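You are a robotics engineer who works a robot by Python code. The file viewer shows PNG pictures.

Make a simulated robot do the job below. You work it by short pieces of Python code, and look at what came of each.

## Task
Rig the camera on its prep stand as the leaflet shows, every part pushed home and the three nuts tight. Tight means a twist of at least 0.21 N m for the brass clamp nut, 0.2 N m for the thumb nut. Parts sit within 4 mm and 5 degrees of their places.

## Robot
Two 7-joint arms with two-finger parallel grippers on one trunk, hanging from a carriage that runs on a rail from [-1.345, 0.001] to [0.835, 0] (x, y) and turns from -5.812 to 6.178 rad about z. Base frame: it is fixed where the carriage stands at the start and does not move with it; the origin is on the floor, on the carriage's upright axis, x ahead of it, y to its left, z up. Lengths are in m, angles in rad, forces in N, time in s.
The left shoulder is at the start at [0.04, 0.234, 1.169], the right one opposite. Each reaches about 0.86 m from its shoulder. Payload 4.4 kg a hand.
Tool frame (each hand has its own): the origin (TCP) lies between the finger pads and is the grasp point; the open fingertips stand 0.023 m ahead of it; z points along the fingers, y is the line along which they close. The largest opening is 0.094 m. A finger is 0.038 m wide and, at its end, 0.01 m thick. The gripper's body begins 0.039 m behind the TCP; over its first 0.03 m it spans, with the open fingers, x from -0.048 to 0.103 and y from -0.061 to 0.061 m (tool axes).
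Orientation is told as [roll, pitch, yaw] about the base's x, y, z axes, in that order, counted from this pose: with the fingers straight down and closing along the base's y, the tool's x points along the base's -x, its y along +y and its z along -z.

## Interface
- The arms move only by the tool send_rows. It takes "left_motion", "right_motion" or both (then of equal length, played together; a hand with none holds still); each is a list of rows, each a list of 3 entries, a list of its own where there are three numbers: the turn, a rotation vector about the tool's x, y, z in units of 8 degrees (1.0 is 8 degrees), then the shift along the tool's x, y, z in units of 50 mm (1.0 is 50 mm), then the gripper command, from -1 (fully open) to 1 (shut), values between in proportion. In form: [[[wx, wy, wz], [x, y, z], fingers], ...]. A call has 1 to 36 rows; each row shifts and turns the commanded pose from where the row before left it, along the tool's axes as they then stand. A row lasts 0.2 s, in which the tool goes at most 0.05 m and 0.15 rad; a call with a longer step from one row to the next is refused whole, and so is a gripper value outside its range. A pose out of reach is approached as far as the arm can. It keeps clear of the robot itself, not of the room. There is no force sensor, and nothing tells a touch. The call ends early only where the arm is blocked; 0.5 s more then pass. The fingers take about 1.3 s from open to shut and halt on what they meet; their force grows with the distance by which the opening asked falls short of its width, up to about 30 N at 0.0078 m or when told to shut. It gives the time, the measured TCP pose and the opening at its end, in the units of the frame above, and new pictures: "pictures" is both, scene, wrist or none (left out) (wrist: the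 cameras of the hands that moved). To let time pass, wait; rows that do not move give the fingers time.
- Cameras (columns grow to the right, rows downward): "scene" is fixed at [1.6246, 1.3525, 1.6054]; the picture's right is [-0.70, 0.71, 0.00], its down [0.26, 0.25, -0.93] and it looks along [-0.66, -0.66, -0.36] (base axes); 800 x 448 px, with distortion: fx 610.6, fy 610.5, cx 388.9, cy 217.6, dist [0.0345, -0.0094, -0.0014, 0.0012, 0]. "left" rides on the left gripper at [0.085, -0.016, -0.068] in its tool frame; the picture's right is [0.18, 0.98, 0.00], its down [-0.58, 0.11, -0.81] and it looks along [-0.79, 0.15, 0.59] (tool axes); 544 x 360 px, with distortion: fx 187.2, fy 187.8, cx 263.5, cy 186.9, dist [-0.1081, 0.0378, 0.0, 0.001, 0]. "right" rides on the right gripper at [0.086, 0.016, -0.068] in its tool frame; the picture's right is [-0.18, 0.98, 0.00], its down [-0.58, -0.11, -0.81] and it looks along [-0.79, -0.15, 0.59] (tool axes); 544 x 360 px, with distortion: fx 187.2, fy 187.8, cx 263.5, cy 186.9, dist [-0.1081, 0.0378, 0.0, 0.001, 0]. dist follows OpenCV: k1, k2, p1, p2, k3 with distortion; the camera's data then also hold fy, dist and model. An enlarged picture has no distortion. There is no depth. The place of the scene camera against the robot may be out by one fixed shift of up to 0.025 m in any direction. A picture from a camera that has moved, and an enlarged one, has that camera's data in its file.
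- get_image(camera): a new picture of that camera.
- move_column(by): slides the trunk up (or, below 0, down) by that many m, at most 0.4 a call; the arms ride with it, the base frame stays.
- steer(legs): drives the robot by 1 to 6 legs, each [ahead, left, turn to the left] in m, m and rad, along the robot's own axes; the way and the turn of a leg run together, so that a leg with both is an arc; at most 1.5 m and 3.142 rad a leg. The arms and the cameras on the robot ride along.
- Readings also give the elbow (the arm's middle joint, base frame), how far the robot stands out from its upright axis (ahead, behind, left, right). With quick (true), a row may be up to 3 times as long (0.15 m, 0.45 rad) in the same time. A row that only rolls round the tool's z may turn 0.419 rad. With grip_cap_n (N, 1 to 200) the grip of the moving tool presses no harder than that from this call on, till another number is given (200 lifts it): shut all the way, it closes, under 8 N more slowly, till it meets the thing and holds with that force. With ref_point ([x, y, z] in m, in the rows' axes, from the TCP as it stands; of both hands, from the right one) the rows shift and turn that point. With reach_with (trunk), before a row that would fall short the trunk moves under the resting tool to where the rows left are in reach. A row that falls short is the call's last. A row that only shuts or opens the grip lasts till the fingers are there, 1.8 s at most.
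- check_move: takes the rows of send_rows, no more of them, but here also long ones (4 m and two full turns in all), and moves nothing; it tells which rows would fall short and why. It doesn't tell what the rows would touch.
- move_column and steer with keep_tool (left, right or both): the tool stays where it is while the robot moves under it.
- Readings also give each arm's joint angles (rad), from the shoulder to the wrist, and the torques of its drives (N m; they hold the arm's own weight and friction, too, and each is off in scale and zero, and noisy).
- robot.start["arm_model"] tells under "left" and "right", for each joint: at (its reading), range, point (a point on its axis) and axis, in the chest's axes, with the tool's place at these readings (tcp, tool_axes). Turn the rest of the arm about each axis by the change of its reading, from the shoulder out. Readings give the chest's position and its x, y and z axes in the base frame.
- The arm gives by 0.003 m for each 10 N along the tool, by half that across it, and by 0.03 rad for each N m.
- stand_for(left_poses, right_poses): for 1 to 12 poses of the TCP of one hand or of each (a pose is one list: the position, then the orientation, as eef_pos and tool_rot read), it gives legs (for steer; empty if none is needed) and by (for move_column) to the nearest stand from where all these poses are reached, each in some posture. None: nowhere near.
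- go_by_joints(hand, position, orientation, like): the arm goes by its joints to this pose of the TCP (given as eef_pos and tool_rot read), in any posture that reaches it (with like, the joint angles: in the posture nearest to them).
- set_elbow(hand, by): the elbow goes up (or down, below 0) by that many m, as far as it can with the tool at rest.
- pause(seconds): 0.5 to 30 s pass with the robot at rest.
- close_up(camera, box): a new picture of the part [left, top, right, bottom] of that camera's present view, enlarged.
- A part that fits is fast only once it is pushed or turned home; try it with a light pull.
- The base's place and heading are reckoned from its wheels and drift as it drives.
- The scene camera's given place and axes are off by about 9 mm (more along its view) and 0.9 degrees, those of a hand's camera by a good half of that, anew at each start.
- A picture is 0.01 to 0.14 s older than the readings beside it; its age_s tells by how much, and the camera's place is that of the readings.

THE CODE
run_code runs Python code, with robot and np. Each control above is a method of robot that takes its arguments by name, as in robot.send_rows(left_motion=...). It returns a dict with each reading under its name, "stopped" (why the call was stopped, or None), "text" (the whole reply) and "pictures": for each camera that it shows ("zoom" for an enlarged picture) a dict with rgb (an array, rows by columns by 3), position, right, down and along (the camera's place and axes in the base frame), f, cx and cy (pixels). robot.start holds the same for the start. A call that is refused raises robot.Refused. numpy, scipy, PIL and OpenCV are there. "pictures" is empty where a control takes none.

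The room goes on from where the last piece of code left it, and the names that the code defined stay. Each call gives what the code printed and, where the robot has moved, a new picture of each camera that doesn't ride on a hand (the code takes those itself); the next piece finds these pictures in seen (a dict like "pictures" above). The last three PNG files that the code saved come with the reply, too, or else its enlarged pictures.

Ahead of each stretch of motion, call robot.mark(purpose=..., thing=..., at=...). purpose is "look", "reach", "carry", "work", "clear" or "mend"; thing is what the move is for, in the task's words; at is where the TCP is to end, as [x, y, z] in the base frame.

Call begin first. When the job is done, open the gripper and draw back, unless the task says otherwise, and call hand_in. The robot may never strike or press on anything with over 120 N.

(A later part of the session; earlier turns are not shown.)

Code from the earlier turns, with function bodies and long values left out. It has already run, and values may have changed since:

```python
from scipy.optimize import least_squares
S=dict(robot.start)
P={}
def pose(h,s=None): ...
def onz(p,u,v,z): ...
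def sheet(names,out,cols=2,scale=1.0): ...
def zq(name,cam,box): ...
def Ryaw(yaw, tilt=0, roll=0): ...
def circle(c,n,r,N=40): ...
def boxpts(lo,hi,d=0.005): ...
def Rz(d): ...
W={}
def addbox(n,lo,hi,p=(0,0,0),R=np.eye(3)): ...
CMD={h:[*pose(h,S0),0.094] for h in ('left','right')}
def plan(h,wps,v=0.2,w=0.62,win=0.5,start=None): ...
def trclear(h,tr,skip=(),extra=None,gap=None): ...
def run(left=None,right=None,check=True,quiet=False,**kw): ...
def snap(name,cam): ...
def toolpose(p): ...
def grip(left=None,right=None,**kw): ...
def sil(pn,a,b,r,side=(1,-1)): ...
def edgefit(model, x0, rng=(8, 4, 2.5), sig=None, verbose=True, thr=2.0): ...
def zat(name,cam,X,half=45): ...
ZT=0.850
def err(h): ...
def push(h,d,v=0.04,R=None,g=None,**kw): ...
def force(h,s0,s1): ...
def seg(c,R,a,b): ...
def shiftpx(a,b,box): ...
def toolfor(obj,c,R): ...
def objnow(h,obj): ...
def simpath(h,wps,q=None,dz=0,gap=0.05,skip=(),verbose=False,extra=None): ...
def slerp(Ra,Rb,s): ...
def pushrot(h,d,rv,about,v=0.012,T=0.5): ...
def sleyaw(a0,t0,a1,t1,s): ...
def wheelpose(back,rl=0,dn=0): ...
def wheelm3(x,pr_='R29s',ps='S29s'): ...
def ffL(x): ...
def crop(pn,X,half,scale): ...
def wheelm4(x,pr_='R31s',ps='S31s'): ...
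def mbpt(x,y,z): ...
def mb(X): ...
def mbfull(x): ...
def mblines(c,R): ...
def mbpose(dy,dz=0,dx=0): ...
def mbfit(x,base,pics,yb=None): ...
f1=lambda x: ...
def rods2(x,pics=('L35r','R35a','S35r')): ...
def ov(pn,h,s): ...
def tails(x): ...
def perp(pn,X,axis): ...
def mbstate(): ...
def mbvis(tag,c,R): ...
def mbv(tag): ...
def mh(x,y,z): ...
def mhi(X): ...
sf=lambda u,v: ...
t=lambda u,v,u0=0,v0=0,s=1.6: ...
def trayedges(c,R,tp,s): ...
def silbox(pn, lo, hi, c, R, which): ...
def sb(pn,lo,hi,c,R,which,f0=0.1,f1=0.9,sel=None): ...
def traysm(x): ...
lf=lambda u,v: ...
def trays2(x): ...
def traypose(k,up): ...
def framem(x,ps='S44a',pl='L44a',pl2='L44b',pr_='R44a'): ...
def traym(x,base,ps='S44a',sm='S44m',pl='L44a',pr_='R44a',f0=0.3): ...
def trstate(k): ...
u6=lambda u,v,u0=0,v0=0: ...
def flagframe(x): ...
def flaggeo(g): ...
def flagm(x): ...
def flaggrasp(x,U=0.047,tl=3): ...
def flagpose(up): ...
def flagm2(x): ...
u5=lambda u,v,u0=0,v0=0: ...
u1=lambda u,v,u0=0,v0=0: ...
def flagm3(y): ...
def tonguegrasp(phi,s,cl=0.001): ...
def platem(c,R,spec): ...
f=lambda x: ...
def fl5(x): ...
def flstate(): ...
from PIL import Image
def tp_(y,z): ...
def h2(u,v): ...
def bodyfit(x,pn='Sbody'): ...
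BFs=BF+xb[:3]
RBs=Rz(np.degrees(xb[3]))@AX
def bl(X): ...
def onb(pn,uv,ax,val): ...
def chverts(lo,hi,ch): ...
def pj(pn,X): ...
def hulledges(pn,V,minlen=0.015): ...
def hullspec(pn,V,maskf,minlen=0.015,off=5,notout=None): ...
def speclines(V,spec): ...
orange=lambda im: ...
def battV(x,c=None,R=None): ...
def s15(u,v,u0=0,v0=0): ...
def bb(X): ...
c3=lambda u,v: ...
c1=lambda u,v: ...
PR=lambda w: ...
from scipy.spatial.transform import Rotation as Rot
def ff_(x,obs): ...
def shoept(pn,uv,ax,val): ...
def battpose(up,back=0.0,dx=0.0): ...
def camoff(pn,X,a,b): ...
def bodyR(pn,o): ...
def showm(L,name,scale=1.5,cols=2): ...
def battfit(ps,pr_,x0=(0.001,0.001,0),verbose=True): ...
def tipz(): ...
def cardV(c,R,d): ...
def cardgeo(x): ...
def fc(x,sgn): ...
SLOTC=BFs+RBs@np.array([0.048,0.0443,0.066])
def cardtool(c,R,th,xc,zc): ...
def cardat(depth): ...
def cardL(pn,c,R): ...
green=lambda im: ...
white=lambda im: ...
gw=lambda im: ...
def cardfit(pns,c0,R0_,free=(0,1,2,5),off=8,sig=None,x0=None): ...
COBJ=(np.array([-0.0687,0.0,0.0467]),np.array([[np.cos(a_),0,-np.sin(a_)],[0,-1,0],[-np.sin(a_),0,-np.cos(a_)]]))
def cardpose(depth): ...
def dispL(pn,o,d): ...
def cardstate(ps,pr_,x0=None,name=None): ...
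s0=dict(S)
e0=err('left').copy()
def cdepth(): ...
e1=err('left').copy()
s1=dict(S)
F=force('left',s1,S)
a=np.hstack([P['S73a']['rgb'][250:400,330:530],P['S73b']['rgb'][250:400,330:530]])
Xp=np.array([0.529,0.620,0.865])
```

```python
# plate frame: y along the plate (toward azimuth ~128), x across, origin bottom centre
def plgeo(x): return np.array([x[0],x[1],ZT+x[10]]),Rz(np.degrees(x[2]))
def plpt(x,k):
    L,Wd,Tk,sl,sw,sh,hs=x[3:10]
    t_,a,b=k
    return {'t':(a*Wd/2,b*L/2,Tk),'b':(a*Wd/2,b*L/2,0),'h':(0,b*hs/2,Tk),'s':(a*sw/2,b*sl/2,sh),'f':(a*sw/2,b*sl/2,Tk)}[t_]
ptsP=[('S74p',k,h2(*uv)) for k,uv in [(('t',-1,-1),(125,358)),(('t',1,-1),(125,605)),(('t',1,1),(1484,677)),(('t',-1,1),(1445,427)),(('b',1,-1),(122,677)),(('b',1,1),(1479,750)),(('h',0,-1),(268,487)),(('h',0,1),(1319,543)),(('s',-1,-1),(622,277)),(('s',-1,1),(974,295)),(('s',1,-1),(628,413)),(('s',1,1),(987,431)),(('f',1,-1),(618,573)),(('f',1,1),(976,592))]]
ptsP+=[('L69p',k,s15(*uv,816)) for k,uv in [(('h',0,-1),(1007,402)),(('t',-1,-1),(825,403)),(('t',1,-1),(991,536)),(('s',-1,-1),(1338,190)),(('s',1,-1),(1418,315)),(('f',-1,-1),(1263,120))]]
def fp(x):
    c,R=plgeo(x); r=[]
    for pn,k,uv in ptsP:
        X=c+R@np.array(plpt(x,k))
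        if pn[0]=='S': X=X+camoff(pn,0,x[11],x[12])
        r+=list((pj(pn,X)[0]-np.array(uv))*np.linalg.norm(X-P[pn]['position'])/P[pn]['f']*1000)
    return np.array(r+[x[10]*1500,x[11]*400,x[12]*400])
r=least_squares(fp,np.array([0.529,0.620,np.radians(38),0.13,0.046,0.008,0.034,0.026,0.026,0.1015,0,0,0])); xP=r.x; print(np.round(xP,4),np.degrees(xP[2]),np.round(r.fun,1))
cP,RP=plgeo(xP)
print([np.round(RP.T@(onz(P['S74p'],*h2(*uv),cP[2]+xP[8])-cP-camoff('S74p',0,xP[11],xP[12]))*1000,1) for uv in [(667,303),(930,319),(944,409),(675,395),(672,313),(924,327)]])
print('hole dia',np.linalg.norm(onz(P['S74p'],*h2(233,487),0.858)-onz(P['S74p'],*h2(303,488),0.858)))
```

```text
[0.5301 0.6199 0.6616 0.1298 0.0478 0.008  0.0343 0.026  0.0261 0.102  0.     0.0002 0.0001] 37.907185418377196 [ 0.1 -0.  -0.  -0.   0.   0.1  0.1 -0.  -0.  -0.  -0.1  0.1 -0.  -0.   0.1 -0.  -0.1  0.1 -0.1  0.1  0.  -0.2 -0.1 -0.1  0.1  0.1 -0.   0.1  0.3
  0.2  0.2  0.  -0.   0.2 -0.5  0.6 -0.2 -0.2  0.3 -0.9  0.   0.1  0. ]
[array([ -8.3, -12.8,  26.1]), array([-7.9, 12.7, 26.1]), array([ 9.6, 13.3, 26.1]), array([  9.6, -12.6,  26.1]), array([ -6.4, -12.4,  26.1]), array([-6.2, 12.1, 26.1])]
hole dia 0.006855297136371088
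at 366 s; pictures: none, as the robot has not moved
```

```python
cP[2]=ZT
W['plate']=(np.array([-0.024,-0.065,0]),np.array([0.024,0.065,0.008]),cP,RP); addbox('psock',[-0.013,-0.0172,0.008],[0.013,0.0172,0.0261],p=cP,R=RP)
robot.mark(purpose='clear',thing='card',at=[0.48,0.27,1.04])
pl,Rl=CMD['left'][0].copy(),CMD['left'][1].copy()
pl2=pl+np.array([0.0027,0,0])
run(left=[(pl2,Rl,0.0)]+[(pl2,Rl,0.026)]*3,quiet=True); print(S['left_finger_gap'])
azP=np.degrees(xP[2])+90
RGP=Ryaw(azP-180); pGP=cP+np.array([0,0,0.0345])
e=np.array([-1.3,0,-1.4])/1000
wl=[dict(p=pl2+np.array([0.04,0,0.004]),R=Rl,g=0.028,v=0.1),dict(p=np.array([0.53,0.42,1.03]),R=sleyaw(0,-10,azP,0,0.5),g=0.045),dict(p=pGP-e+np.array([0,-0.006,0.055]),R=sleyaw(0,-10,azP,0,0.99),g=0.048),dict(p=pGP-e,R=RGP,g=0.048,v=0.08)]
trl=plan('left',wl); cl=trclear('left',trl[1:]); print(len(trl),cl); print(simpath('left',PR(wl)))
robot.mark(purpose='reach',thing='top plate',at=list(pGP))
if cl[0][0]>2.5:
    run(left=trl)
    print(np.round(RP.T@(pose('left')[0]-pGP)*1000,1))
    snap('L75','left'); zq('S75c','scene',P['S73a']['box']); zq('S75p','scene',P['S74p']['box'])
    sheet(['S75c','S75p'],'v75_a',cols=1,scale=1.2)
```

```text
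0.0262
26 [(4.9, 'plate', 24, [-0.019, -0.024, 0.023]), (6.4, 'card', 0, [-0.02, -0.013, 0.0]), (8.7, 'body', 0, [-0.049, 0.017, -0.044]), (9.8, 'psock', 24, [-0.014, -0.024, 0.013])]
(array([ 1.0445,  0.8867, -1.5645,  0.6193,  1.7177, -1.0686, -1.2153]), {'err': 0.0, 'lim': 0.55, 'j6': 1.07, 'arm': (0.1, 'body'), 'trav': 4.3})
t 373.0 rows 26
left p [0.5292 0.6195 0.8828] err mm [-2.2 -0.4 -3.1] rot mrad [-7.5  3.1 -0.8] gap 0.0472 
   q [1.061, 0.892, -1.611, 0.627, 1.758, -1.063, -1.22] tq [15.12, 9.36, 3.26, -0.63, -0.1, 0.12, 0.32] elb [0.2662, 0.5079, 1.2016]
[-1.   0.2 -1.7]
at 373 s; pictures: scene, L75.png, v75_a.png
```

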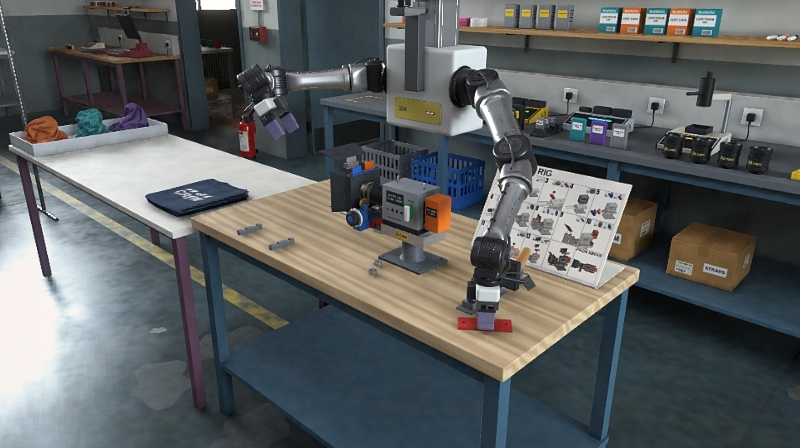

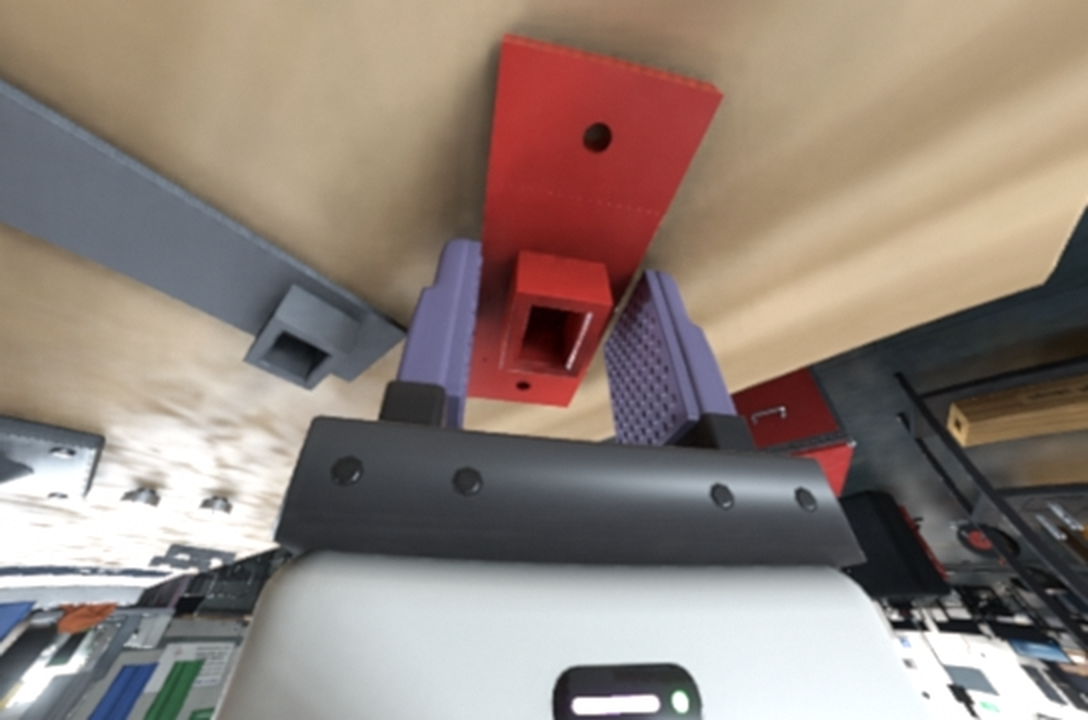

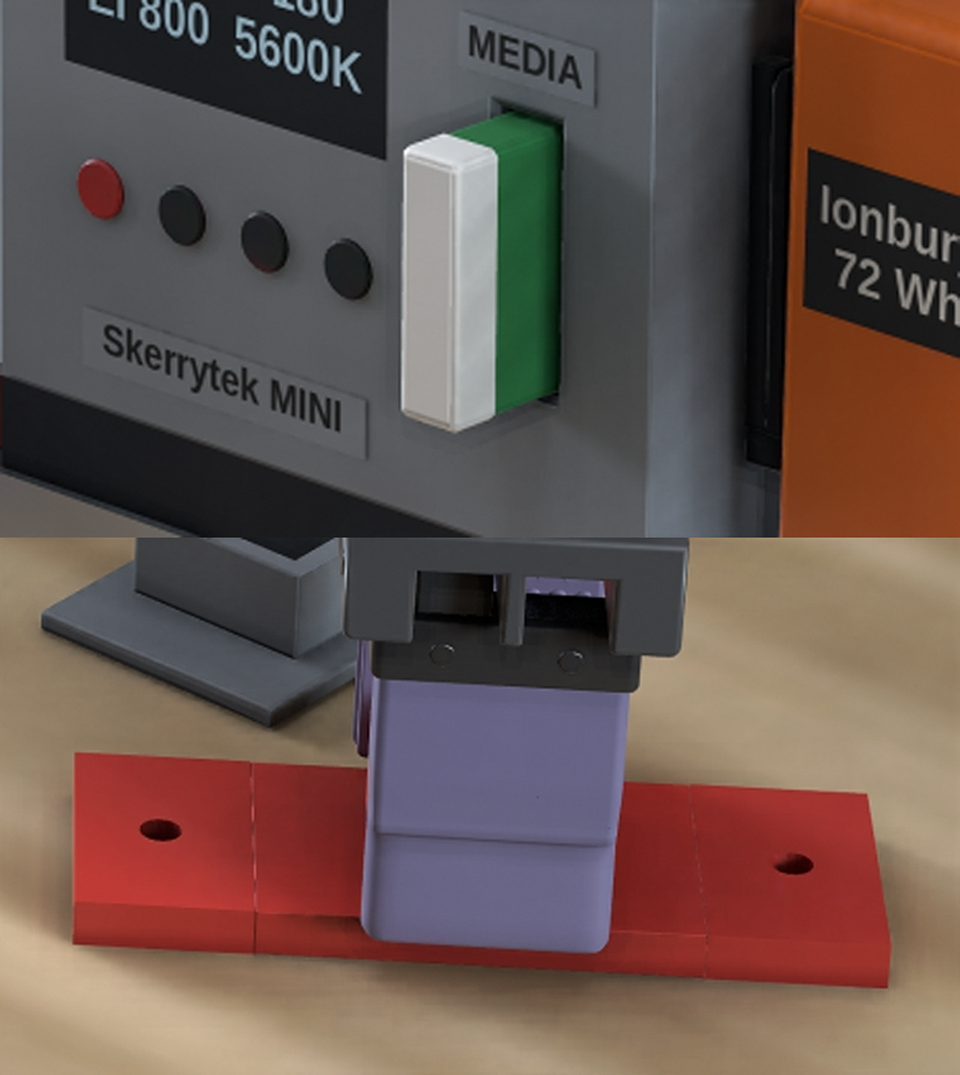

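```python
zq('L75a','left',[205,5,385,215])
def plateL(pn,c,R,closed=False):
    a,b,Tk=0.0239,0.0649,0.008
    L=[seg(c,R,(-a,0.028,Tk),(-a,b-.003,Tk)) ,seg(c,R,(a,0.02,Tk),(a,b-.003,Tk)),seg(c,R,(-a+.003,b,0),(a-.003,b,0)),circle(c+R@np.array([0,0.051,Tk]),R[:,2],0.0034,N=16),circle(c+R@np.array([0,-0.051,Tk]),R[:,2],0.0034,N=10),seg(c,R,(-0.012,-b,Tk),(0.012,-b,Tk))]
    return [(pn,l) for l in L]
def plfit(pn,c0,R0_,free=(0,1,2,5),sig=None):
    def geo(x):
        v=np.zeros(6); v[list(free)]=x; return c0+v[:3],Rot.from_rotvec(v[3:]).as_matrix()@R0_
    x=edgefit(lambda x:plateL(pn,*geo(x)),np.zeros(len(free)),rng=(6,3,2),sig=sig or [.002 if i<3 else .02 for i in free])
    return geo(x)+(x,)
c,R,x=plfit('L75a',cP,RP); print(np.round(x*1000,1)); showm(plateL('L75a',c,R),'v75_fit',scale=2.5)
pt_,Rt_=toolpose(P['L75a']) if True else None
print(np.round(Rt_.T@(c-pt_)*1000,1),np.round(Rt_.T@R,4))
```

```text
fit [-0.0013 -0.0012  0.0003  0.0013] med|r| [0.2, 0.3, 0.0, 0.2, 0.5, 0.0]
[-1.3 -1.2  0.3  1.3]
[-0.  -0.7 32. ] [[ 0.0033  1.     -0.0036]
 [ 1.     -0.0033 -0.0074]
 [-0.0074 -0.0036 -1.    ]]
at 373 s; pictures: v75_fit.png
```

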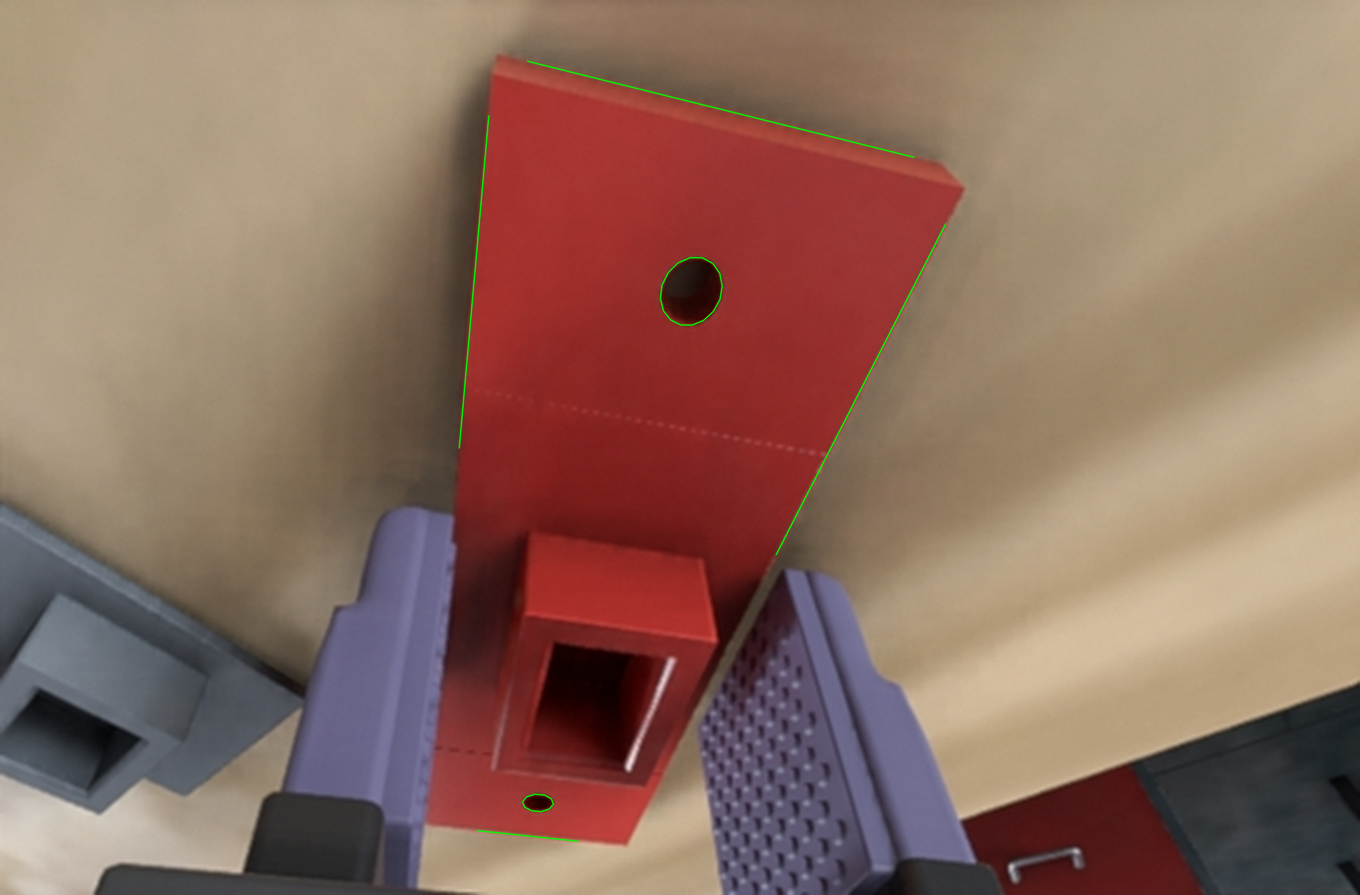

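```python
pl,Rl=CMD['left'][0].copy(),CMD['left'][1].copy()
pl2=pl+np.array([0,0,0.0016])+Rl[:,1]*(-0.0004); Rl2=Rot.from_rotvec([0.005,-0.002,0]).as_matrix()@Rl
run(left=[(pl2,Rl2,0.048),(pl2,Rl2,0.036),(pl2,Rl2,0.0)],quiet=True)
grip(left=0.0)
zq('L75b','left',P['L75a']['box']); zq('S75q','scene',P['S74p']['box'])
print(shiftpx('S74p','S75q',[50,160,230,350]),shiftpx('S74p','S75q',[590,190,760,390]))
c,R,x=plfit('L75b',c,R,free=(0,1,2,5)); print(np.round(x*1000,1)); showm(plateL('L75b',c,R),'v75_fit2',scale=2)
pt_,Rt_=toolpose(P['L75b'])
POBJ=(Rt_.T@(c-pt_),Rt_.T@R); print(POBJ)
```

```text
grip t 374.6 None 0.0266 0.0894
[0.1  1.51] [-0.01  1.48]
fit [ 0.0002  0.0006  0.0005 -0.0019] med|r| [0.1, 0.2, 0.0, 0.3, 0.4, 0.5]
[ 0.2  0.6  0.5 -1.9]
(array([-0.0001, -0.0004,  0.0335]), array([[-0.0021,  1.    ,  0.0033],
       [ 1.    ,  0.0021, -0.0019],
       [-0.0019,  0.0033, -1.    ]]))
at 375 s; pictures: scene, v75_fit2.png
```

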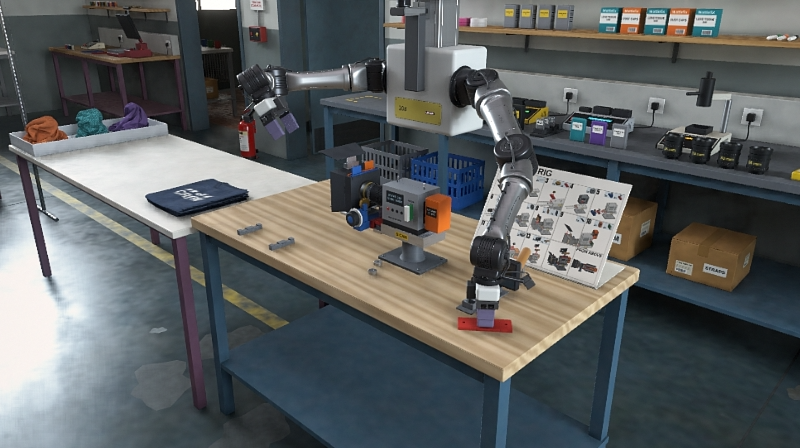

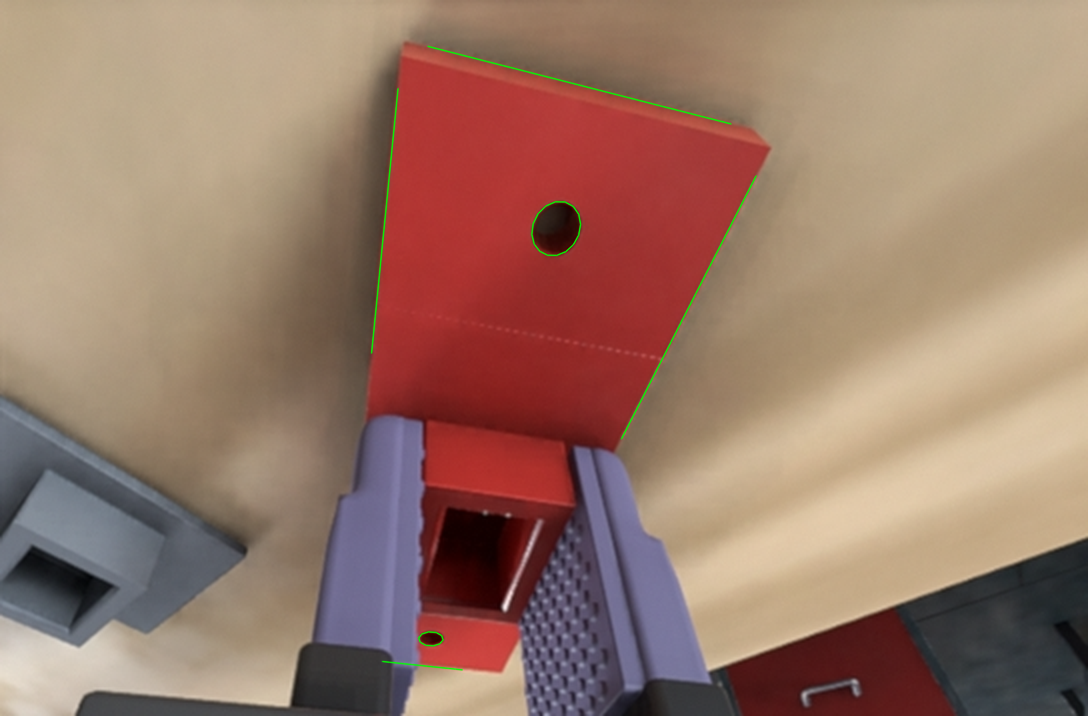

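```python
TOPC=BFs+np.array([0,0,0.124])
zat('S76s','scene',TOPC+np.array([0,0,0.015]),half=24); zat('R76s','right',TOPC+np.array([0,0,0.015]),half=36)
def studL(pn,c,z0=0.002,z1=0.007):
    return sil(pn,c+np.array([0,0,z0]),c+np.array([0,0,z1]),0.003)
def topL(pn,o,sel):
    c=BFs+o; R=RBs; a,b,H=0.048,0.070,0.124
    L=[seg(c,R,(a,-b+.005,H),(a,b-.005,H)),seg(c,R,(a-.005,b,H),(0.01,b,H)),seg(c,R,(a-.005,-b,H),(0.015,-b,H)),seg(c,R,(-a,-b+.005,H),(-a,-0.01,H)),seg(c,R,(a,-b,H-.002),(a,-b,H-0.015)),seg(c,R,(a,b,H-.002),(a,b,H-0.015)),seg(c,R,(-a,-b,H-.002),(-a,-b,H-0.015))]
    return [(pn,L[i]) for i in sel]
oR=camoff('R76s',0,*edgefit(lambda x:topL('R76s',camoff('R76s',0,*x),[0,1,3,4,5,6]),np.array([-0.0001,-0.0007]),sig=[.003,.003]))
oS=camoff('S76s',0,*edgefit(lambda x:topL('S76s',camoff('S76s',0,*x),[0,1,2,3,4,5]),np.zeros(2),sig=[.003,.003]))
print(oR,oS)
def studm(x):
    L=[]
    for k,s in enumerate((-1,1)):
        c=TOPC+RBs@np.array([x[2*k],s*0.051+x[2*k+1],0])
        L+=studL('S76s',c+oS,0.002,0.016)+studL('R76s',c+oR,0.002,0.016)
    return L
xs=edgefit(studm,np.zeros(4),rng=(5,3,2),sig=[.002]*4); print(np.round(xs*1000,2))
showm(studm(xs)+topL('R76s',oR,[0,1,3,4,5,6])+topL('S76s',oS,[0,1,2,3,4,5]),'v76_fit',cols=1)
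```

```text
fit [-0.0003 -0.0003] med|r| [0.0, 0.3, 0.2, 0.0, 0.4, 0.3]
fit [0.0002 0.0002] med|r| [2.0, 0.6, 0.9, 0.3, None, None]
[ 0.0003  0.0001 -0.0003] [-0.0001  0.0002 -0.0002]
Traceback (most recent call last):
  File "code257", line 18, in <module>
    xs=edgefit(studm,np.zeros(4),rng=(5,3,2),sig=[.002]*4); print(np.round(xs*1000,2))
  File "code36", line 17, in edgefit
    q=proj(pn,densify(L)); t=np.gradient(q,axis=0); t/=np.linalg.norm(t,axis=1)[:,None]+1e-12; n=np.c_[-t[:,1],t[:,0]]
  File "code8", line 23, in proj
    C,R=campose(p); x=(np.atleast_2d(X)-C)@R; xn=x[:,:2]/x[:,2:]
        ~~~~~~~^^^
  File "code23", line 23, in campose
    h=p['cam']
      ~^^^^^^^
IndexError: only integers, slices (`:`), ellipsis (`...`), numpy.newaxis (`None`) and integer or boolean arrays are valid indices
at 375 s; pictures: 1460_zoom.png, 1462_zoom.png
```

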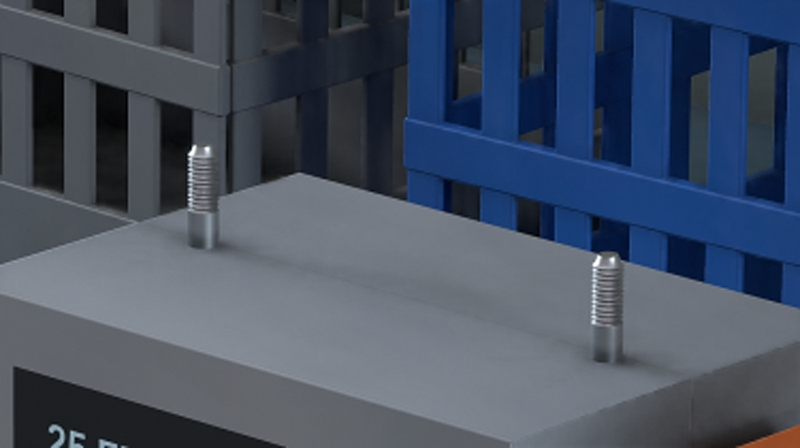

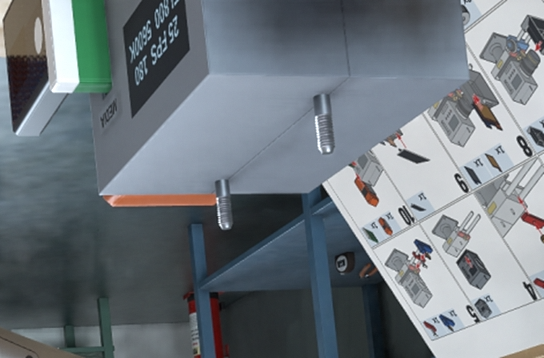

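```python
def studL(pn,c,z0=0.002,z1=0.007,r=0.003):
    return [(pn,np.array(l)) for l in sil(pn,c+np.array([0,0,z0]),c+np.array([0,0,z1]),r)]
xs=edgefit(studm,np.zeros(4),rng=(5,3,2),sig=[.002]*4); print(np.round(xs*1000,2))
showm(studm(xs)+topL('R76s',oR,[0,1,3,4,5,6])+topL('S76s',oS,[0,1,2,3]),'v76_fit',cols=1,scale=2)
```

```text
fit [-0.0001 -0.     -0.0003 -0.0001] med|r| [0.5, 0.3, 0.3, 0.2, 0.7, 0.9, 0.2, 0.2]
[-0.14 -0.01 -0.27 -0.09]
at 375 s; pictures: v76_fit.png
```

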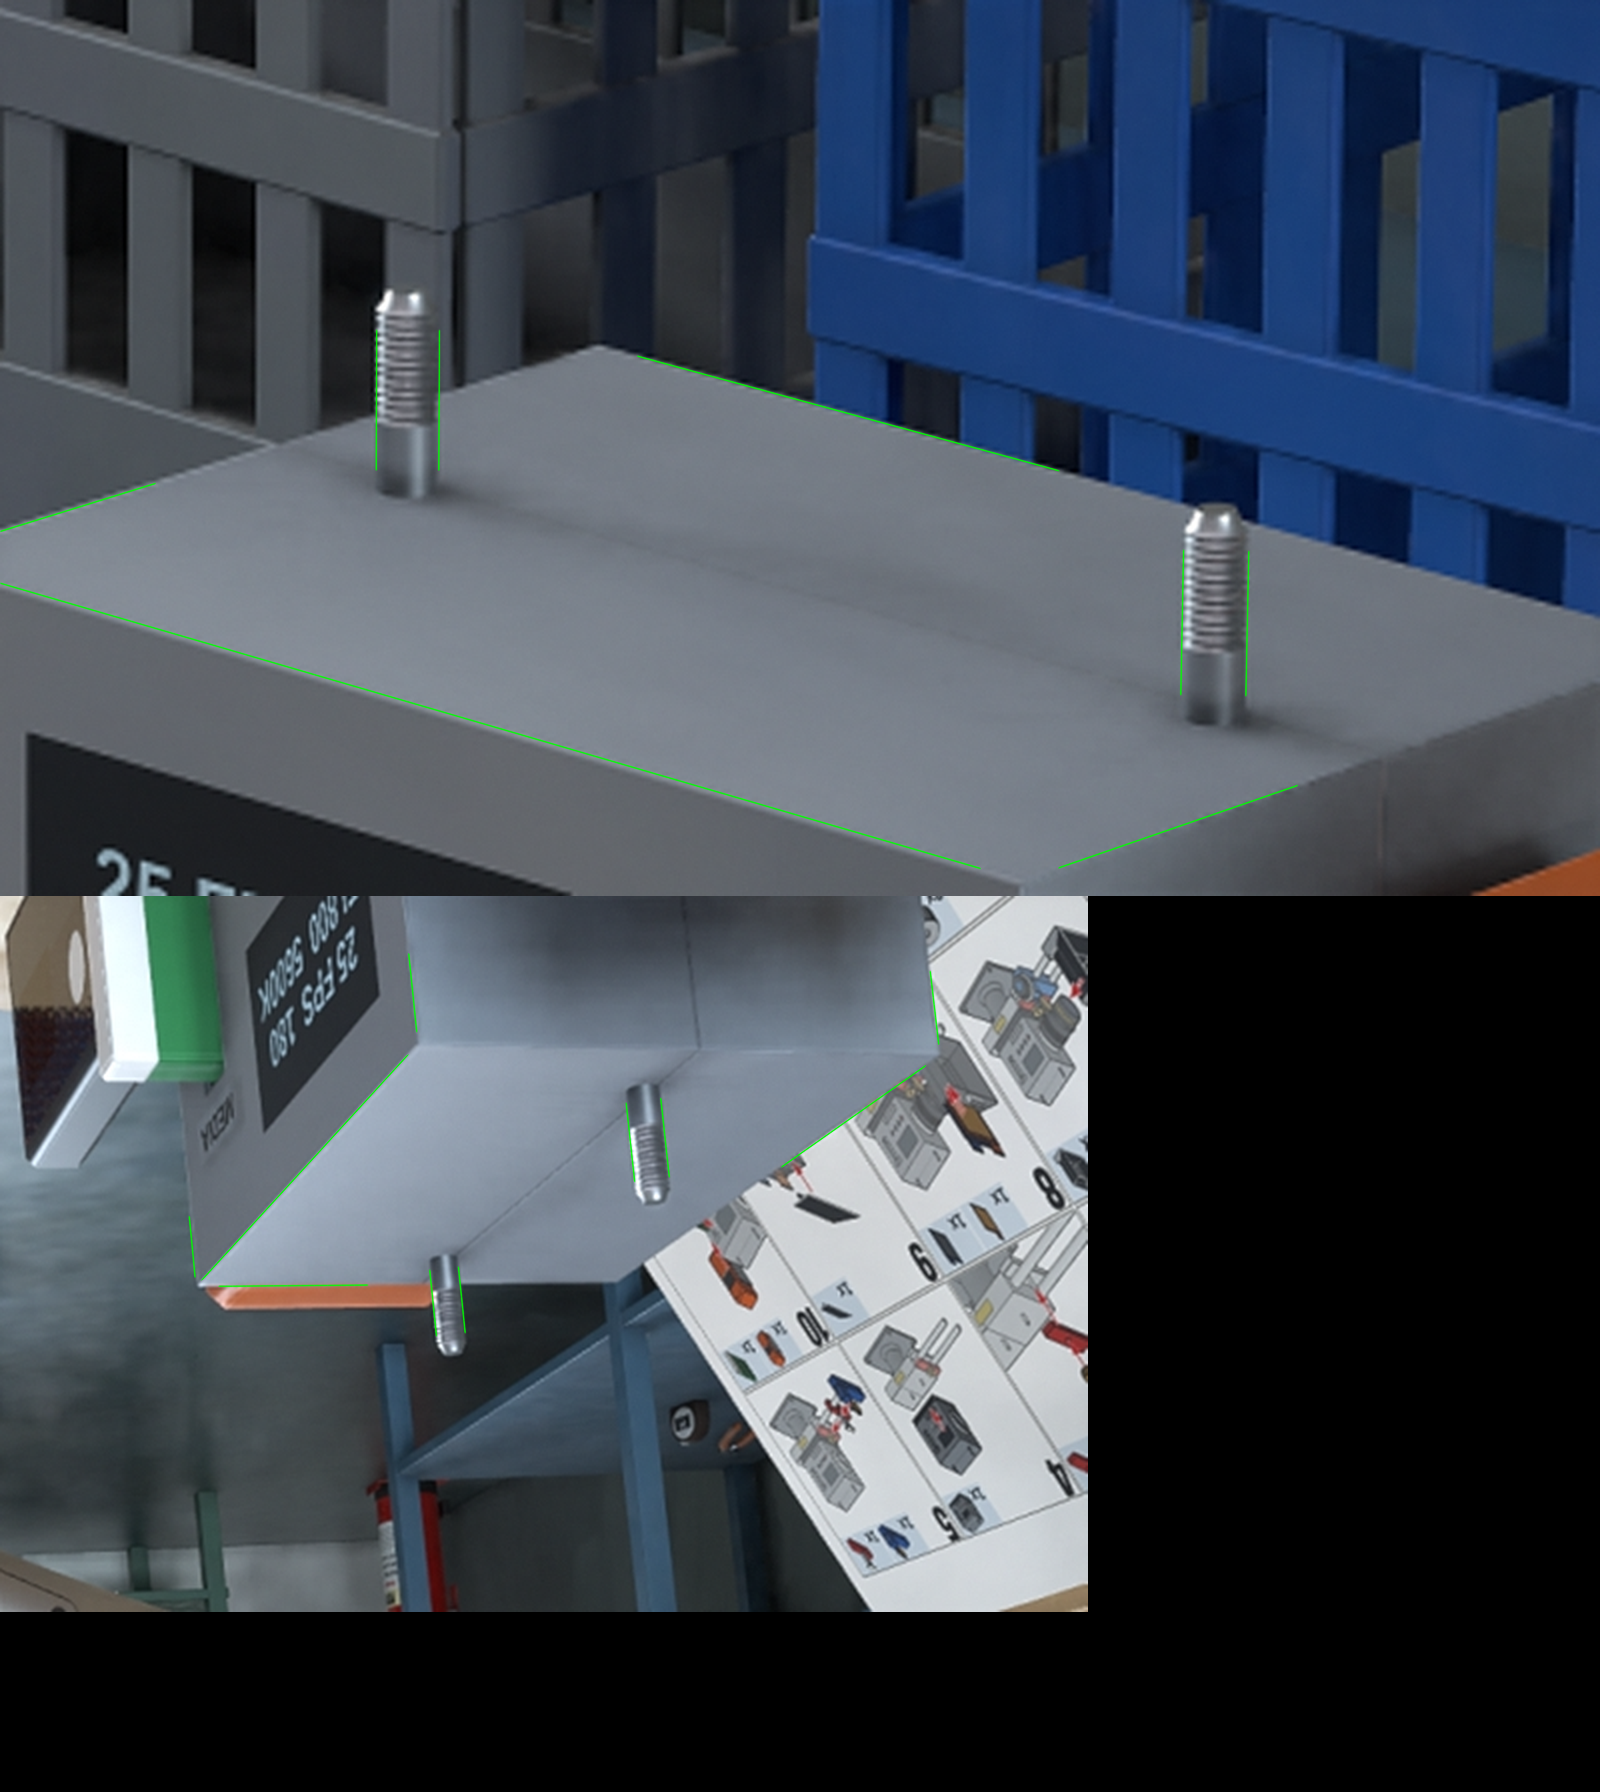

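```python
W.pop('plate',None); W.pop('psock',None)
PLC=TOPC+np.array([-0.0002,0,0])
def platepose(up): return toolfor(POBJ,PLC+np.array([0,0,up]),RBs)
ph,Rh=platepose(0.0265)
p0,R0_=CMD['left'][0].copy(),CMD['left'][1].copy()
e=np.array([-1.0,0.5,-1.5])/1000
wl=[dict(p=p0+np.array([0,0,0.06]),R=R0_,g=0.0,v=0.12),dict(p=np.array([0.50,0.47,1.11]),R=slerp(R0_,Rh,0.45),g=0.0),dict(p=ph+np.array([0.02,0.04,0.022]),R=slerp(R0_,Rh,0.95),g=0.0),dict(p=ph-e,R=Rh,g=0.0,v=0.07)]
trl=plan('left',wl)
ex_=np.array([POBJ[0]+POBJ[1]@q for q in boxpts([-0.024,-0.065,0],[0.024,0.065,0.008],0.006)])
cl=trclear('left',trl[2:],extra=ex_,gap=0.027); print(len(trl),cl)
print(simpath('left',PR(wl)))
def platestate(ps,pr_,x0=None,name=None):
    oR=camoff(pr_,0,*edgefit(lambda x:topL(pr_,camoff(pr_,0,*x),[0,4,5,6]),np.array([-0.0003,-0.0003]),sig=[.003,.003],verbose=False))
    c0,R0p=objnow('left',POBJ); a,b,Tk=0.0239,0.0649,0.008
    def geo(x): return c0+x[:3],Rot.from_rotvec([x[4],0,x[3]]).as_matrix()@R0p
    def m(x):
        c,R=geo(x); cs=c+oS; cr=c+oR
        L=[(ps,seg(cs,R,(a,-b+.003,0),(a,b-.003,0))),(ps,seg(cs,R,(a-.003,b,0),(-a+.003,b,0))),(ps,seg(cs,R,(a,-b,0.001),(a,-b,0.007))),(ps,seg(cs,R,(-a,b,0.001),(-a,b,0.007))),(ps,seg(cs,R,(a-.003,-b,Tk),(-0.0,-b,Tk))),(ps,seg(cs,R,(-a,b-.003,Tk),(-a,0.045,Tk)))]
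        L+=[(pr_,seg(cr,R,(a,-b+.003,0),(a,b-.003,0))),(pr_,seg(cr,R,(a-.003,-b,0),(-a+.003,-b,0))),(pr_,seg(cr,R,(-a,-b,0.001),(-a,-b,0.007))),(pr_,seg(cr,R,(a,b,0.001),(a,b,0.007))),(pr_,seg(cr,R,(-a,-b+.003,Tk),(-a,-0.03,Tk)))]
        return L
    x=edgefit(m,np.zeros(5) if x0 is None else np.array(x0),rng=(8,4,2.5),sig=[.003,.003,.003,.01,.01])
    c,R=geo(x)
    print('corr',np.round(x*1000,1),'holes vs studs F',np.round(c+R@np.array([0,-0.051,0])-(PLC+RBs@np.array([0,-0.051,0])),4)*1000,'R',np.round(c+R@np.array([0,0.051,0])-(PLC+RBs@np.array([0,0.051,0])),4)*1000,'rot',np.round(Rot.from_matrix(RBs.T@R).as_rotvec()*1000,1))
    if name: showm(m(x),name,cols=1)
    return c,R,x
if cl[0][0]>4:
    robot.mark(purpose='carry',thing='top plate',at=list(platepose(0)[0]))
    run(left=trl)
    zat('S77a','scene',TOPC+np.array([0,0,0.025]),half=28); zq('R77a','right',P['R76s']['box']); zq('L77a','left',P['L75a']['box'])
    c,R,x=platestate('S77a','R77a',name='v77_fit')
    Image.fromarray(P['L77a']['rgb']).resize((1088,716)).save('v77_l.png')
```

```text
21 [(8.3, 'bstudF', 18, [-0.053, -0.0, 0.033]), (8.3, 'bstudR', 18, [0.053, -0.0, 0.034]), (26.1, 'body', 10, [-0.059, -0.024, 0.033]), (34.8, 'holder', 0, [-0.03, -0.024, 0.033])]
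(array([ 1.5459,  1.0097, -1.6011,  2.3584,  1.5261, -1.5476, -0.2174]), {'err': 0.0, 'lim': 0.15, 'j6': 1.09, 'arm': (0.148, 'leaflet'), 'trav': 4.9})
t 379.1 rows 21
left p [0.3671 0.2261 1.1463] err mm [-0.   1.3 -1.6] rot mrad [-4.3  4.1  2.9] gap 0.0266 
   q [1.499, 1.014, -1.578, 2.358, 1.499, -1.55, -0.218] tq [12.46, 1.12, 5.7, 1.51, -0.04, 0.06, 0.25] elb [0.2638, 0.5355, 1.3139]
fit [-0.     -0.0008 -0.0003  0.0092 -0.0014] med|r| [0.5, 0.2, 0.2, 0.4, 0.2, 0.0, 0.4, 0.3, 0.3, 1.4, 0.5]
corr [-0.  -0.8 -0.3  9.2 -1.4] holes vs studs F [ 1.4 -0.5 26.3] R [ 0.  -0.5 25.8] rot [-5.4  3.5 12.9]
at 379 s; pictures: scene, v77_fit.png, v77_l.png
```

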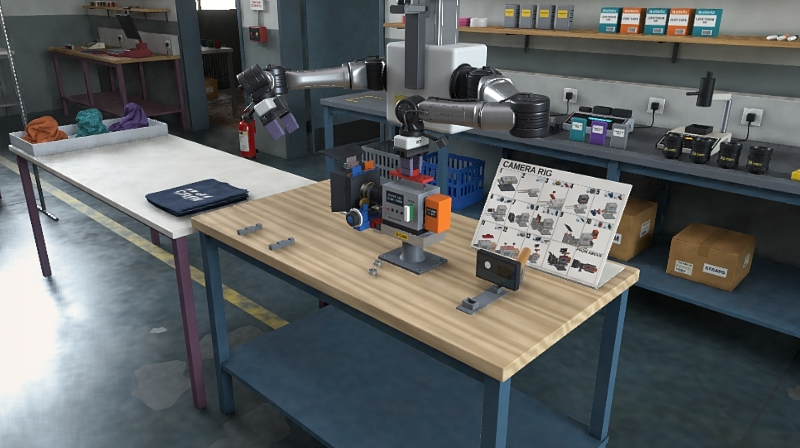

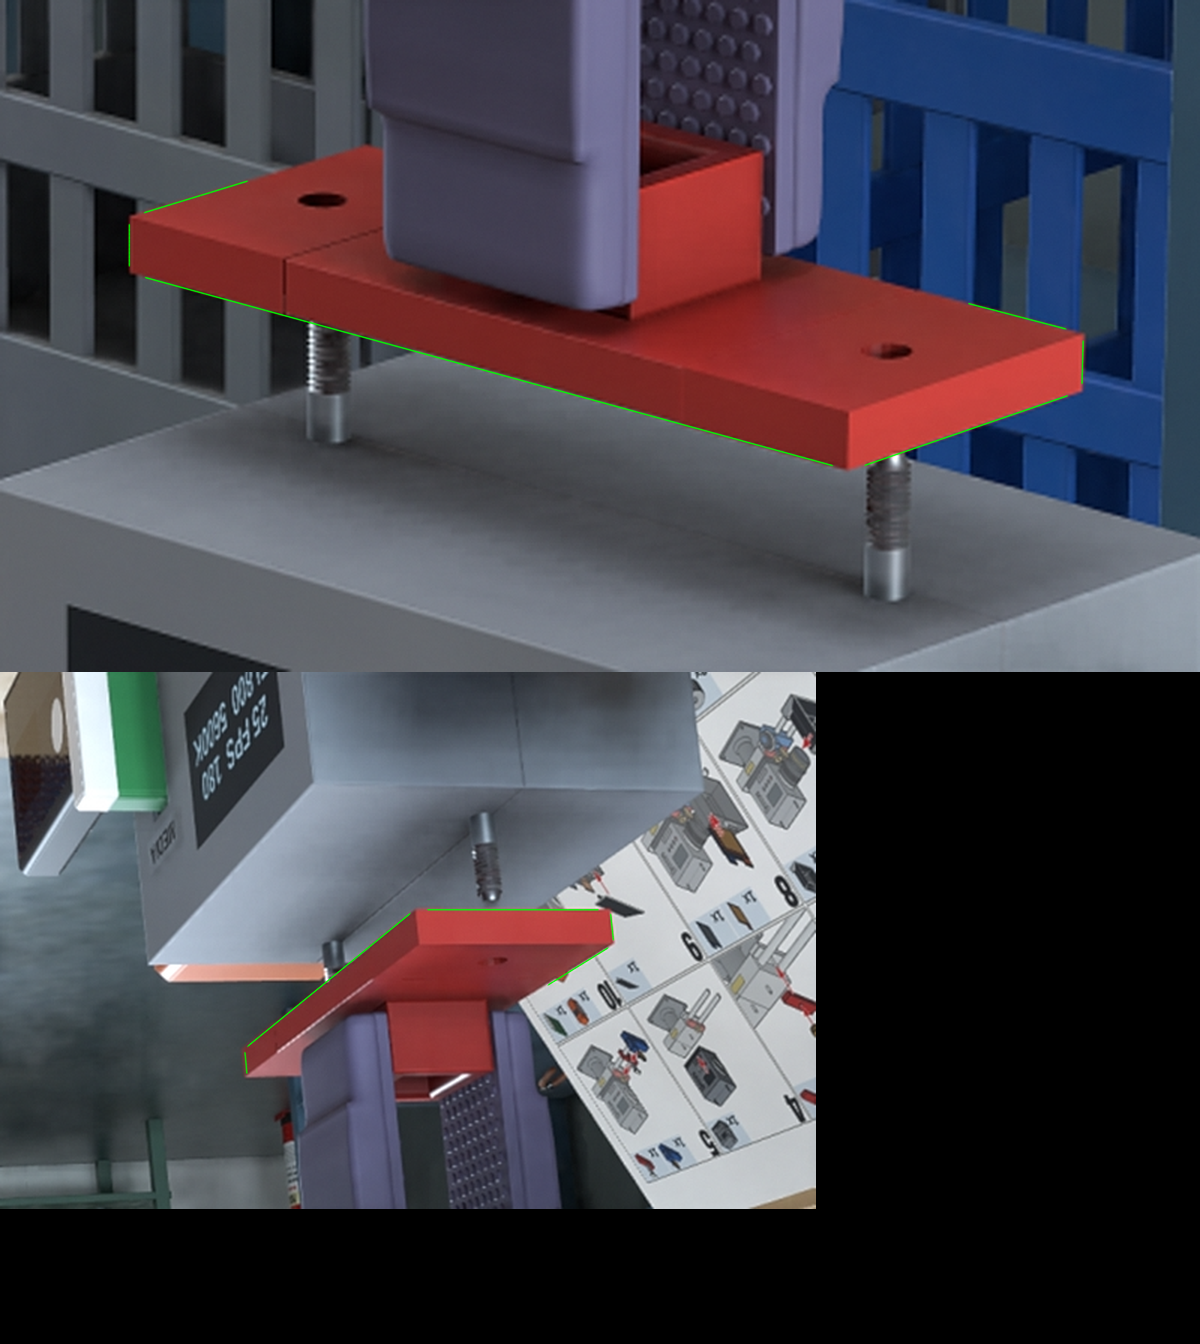

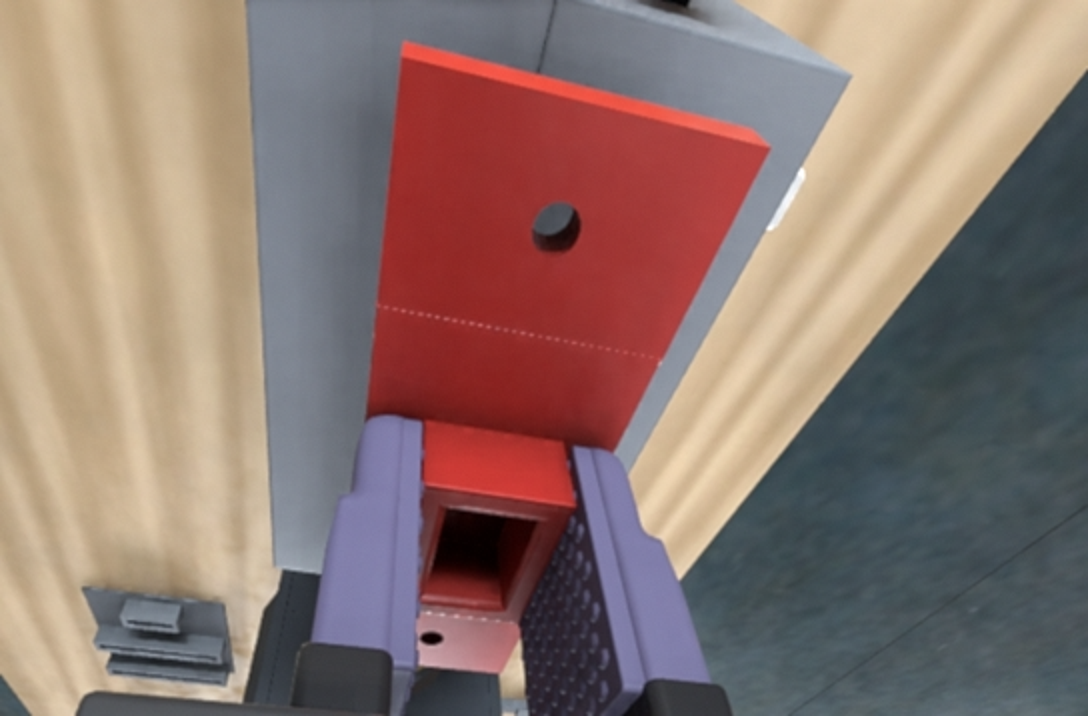

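```python
pt_,Rt_=toolpose(P['L77a']); cL,RL_=pt_+Rt_@POBJ[0],Rt_@POBJ[1]
cL,RL_,_=plfit('L77a',cL,RL_,free=(0,1,2,5))
def btop(x,pn='L77a'):
    c=TOPC+x[:3]; R=Rz(np.degrees(x[3]))@RBs; a,b=0.048,0.070
    L=[seg(c,R,(-a,-b+.003,0),(-a,0.05,0)),seg(c,R,(a,0.01,0),(a,0.035,0)),seg(c,R,(a,0.055,0),(a,b-.002,0)),seg(c,R,(a-.002,b,0),(0.005,b,0)),seg(c,R,(-a+.001,-b,0),(-0.038,-b,0)),seg(c,R,(0,0.06,0),(0,0.069,0))][:5]
    return [(pn,l) for l in L]
xl=edgefit(btop,np.zeros(4),rng=(8,4,2),sig=[.002,.002,.001,.02])
cb=TOPC+xl[:3]; Rb_=Rz(np.degrees(xl[3]))@RBs
print(np.round(Rb_.T@(cL-cb)*1000,1),np.round(Rot.from_matrix(Rb_.T@RL_).as_rotvec()*1000,1))
showm(btop(xl)+plateL('L77a',cL,RL_),'v77_l2',scale=2)
```

```text
fit [ 0.0001 -0.      0.0001  0.0006] med|r| [0.0, 0.0, 0.0, 0.3, 0.8, 0.2]
fit [-0.0003  0.0001  0.0002  0.0007] med|r| [0.2, 0.0, 0.0, 0.1, 0.0]
[ 0.9  0.2 26.2] [-4.   3.5  3.5]
at 379 s; pictures: v77_l2.png
```

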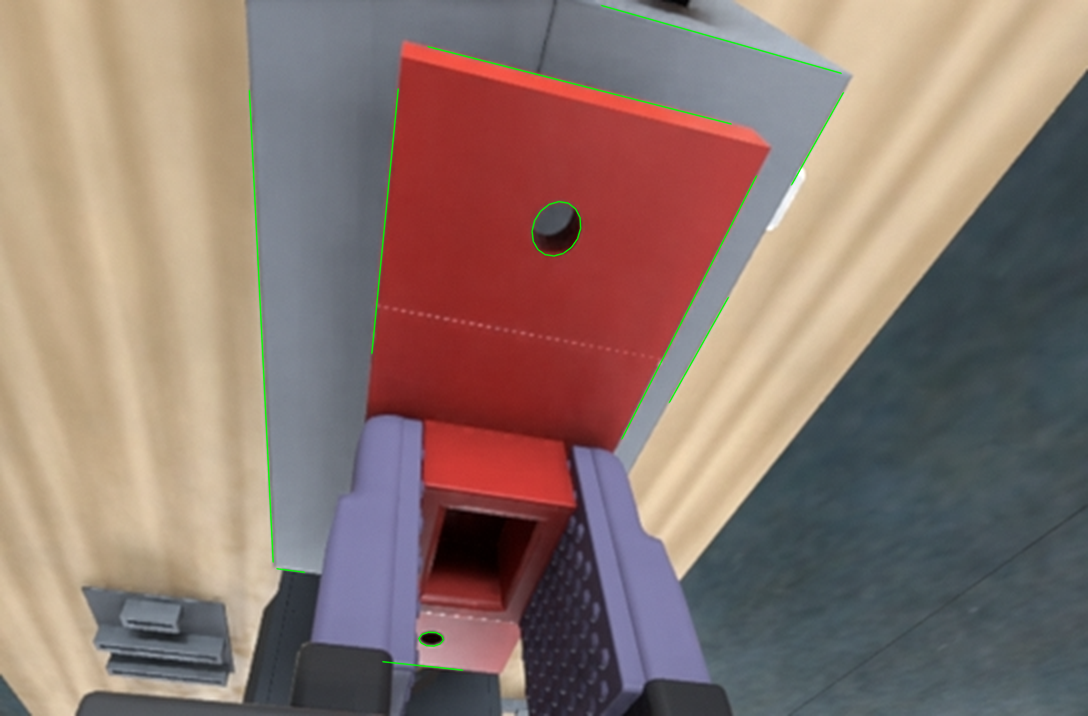

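```python
pushrot('left',np.array([-0.0008,0.0001,-0.005]),np.array([0.0042,-0.0035,-0.006]),c,v=0.02)
s0=dict(S); e0=err('left').copy()
def plrel(pn):
    zq(pn,'left',P['L75a']['box']); pt_,Rt_=toolpose(P[pn]); cL,RL_=pt_+Rt_@POBJ[0],Rt_@POBJ[1]
    xl=edgefit(lambda x:btop(x,pn),np.zeros(4),rng=(8,4,2),sig=[.002,.002,.001,.02],verbose=False)
    cb=TOPC+xl[:3]; Rb_=Rz(np.degrees(xl[3]))@RBs; d=Rb_.T@(cL-cb)
    print('plate vs body',np.round(d*1000,1),np.round(Rot.from_matrix(Rb_.T@RL_).as_rotvec()*1000,1)); return d
d=plrel('L78a')
zq('S78a','scene',P['S77a']['box']); zq('R78a','right',P['R76s']['box'])
c,R,x=platestate('S78a','R78a',x0=x)
Image.fromarray(P['L78a']['rgb']).resize((1088,716)).save('v78_l.png')
```

```text
plate vs body [ 0.5  0.9 21.3] [ 2.  -3.7 -6. ]
fit [ 0.0004 -0.0001 -0.0003  0.0123 -0.002 ] med|r| [0.5, 0.2, 0.5, 0.3, 0.0, 0.1, 0.2, 0.5, 0.4, 1.8, 0.0]
corr [ 0.4 -0.1 -0.3 12.3 -2. ] holes vs studs F [ 0.5  0.2 21.1] R [-0.2  0.2 21.1] rot [-0.  -3.7  6.5]
at 380 s; pictures: scene, v78_l.png
```

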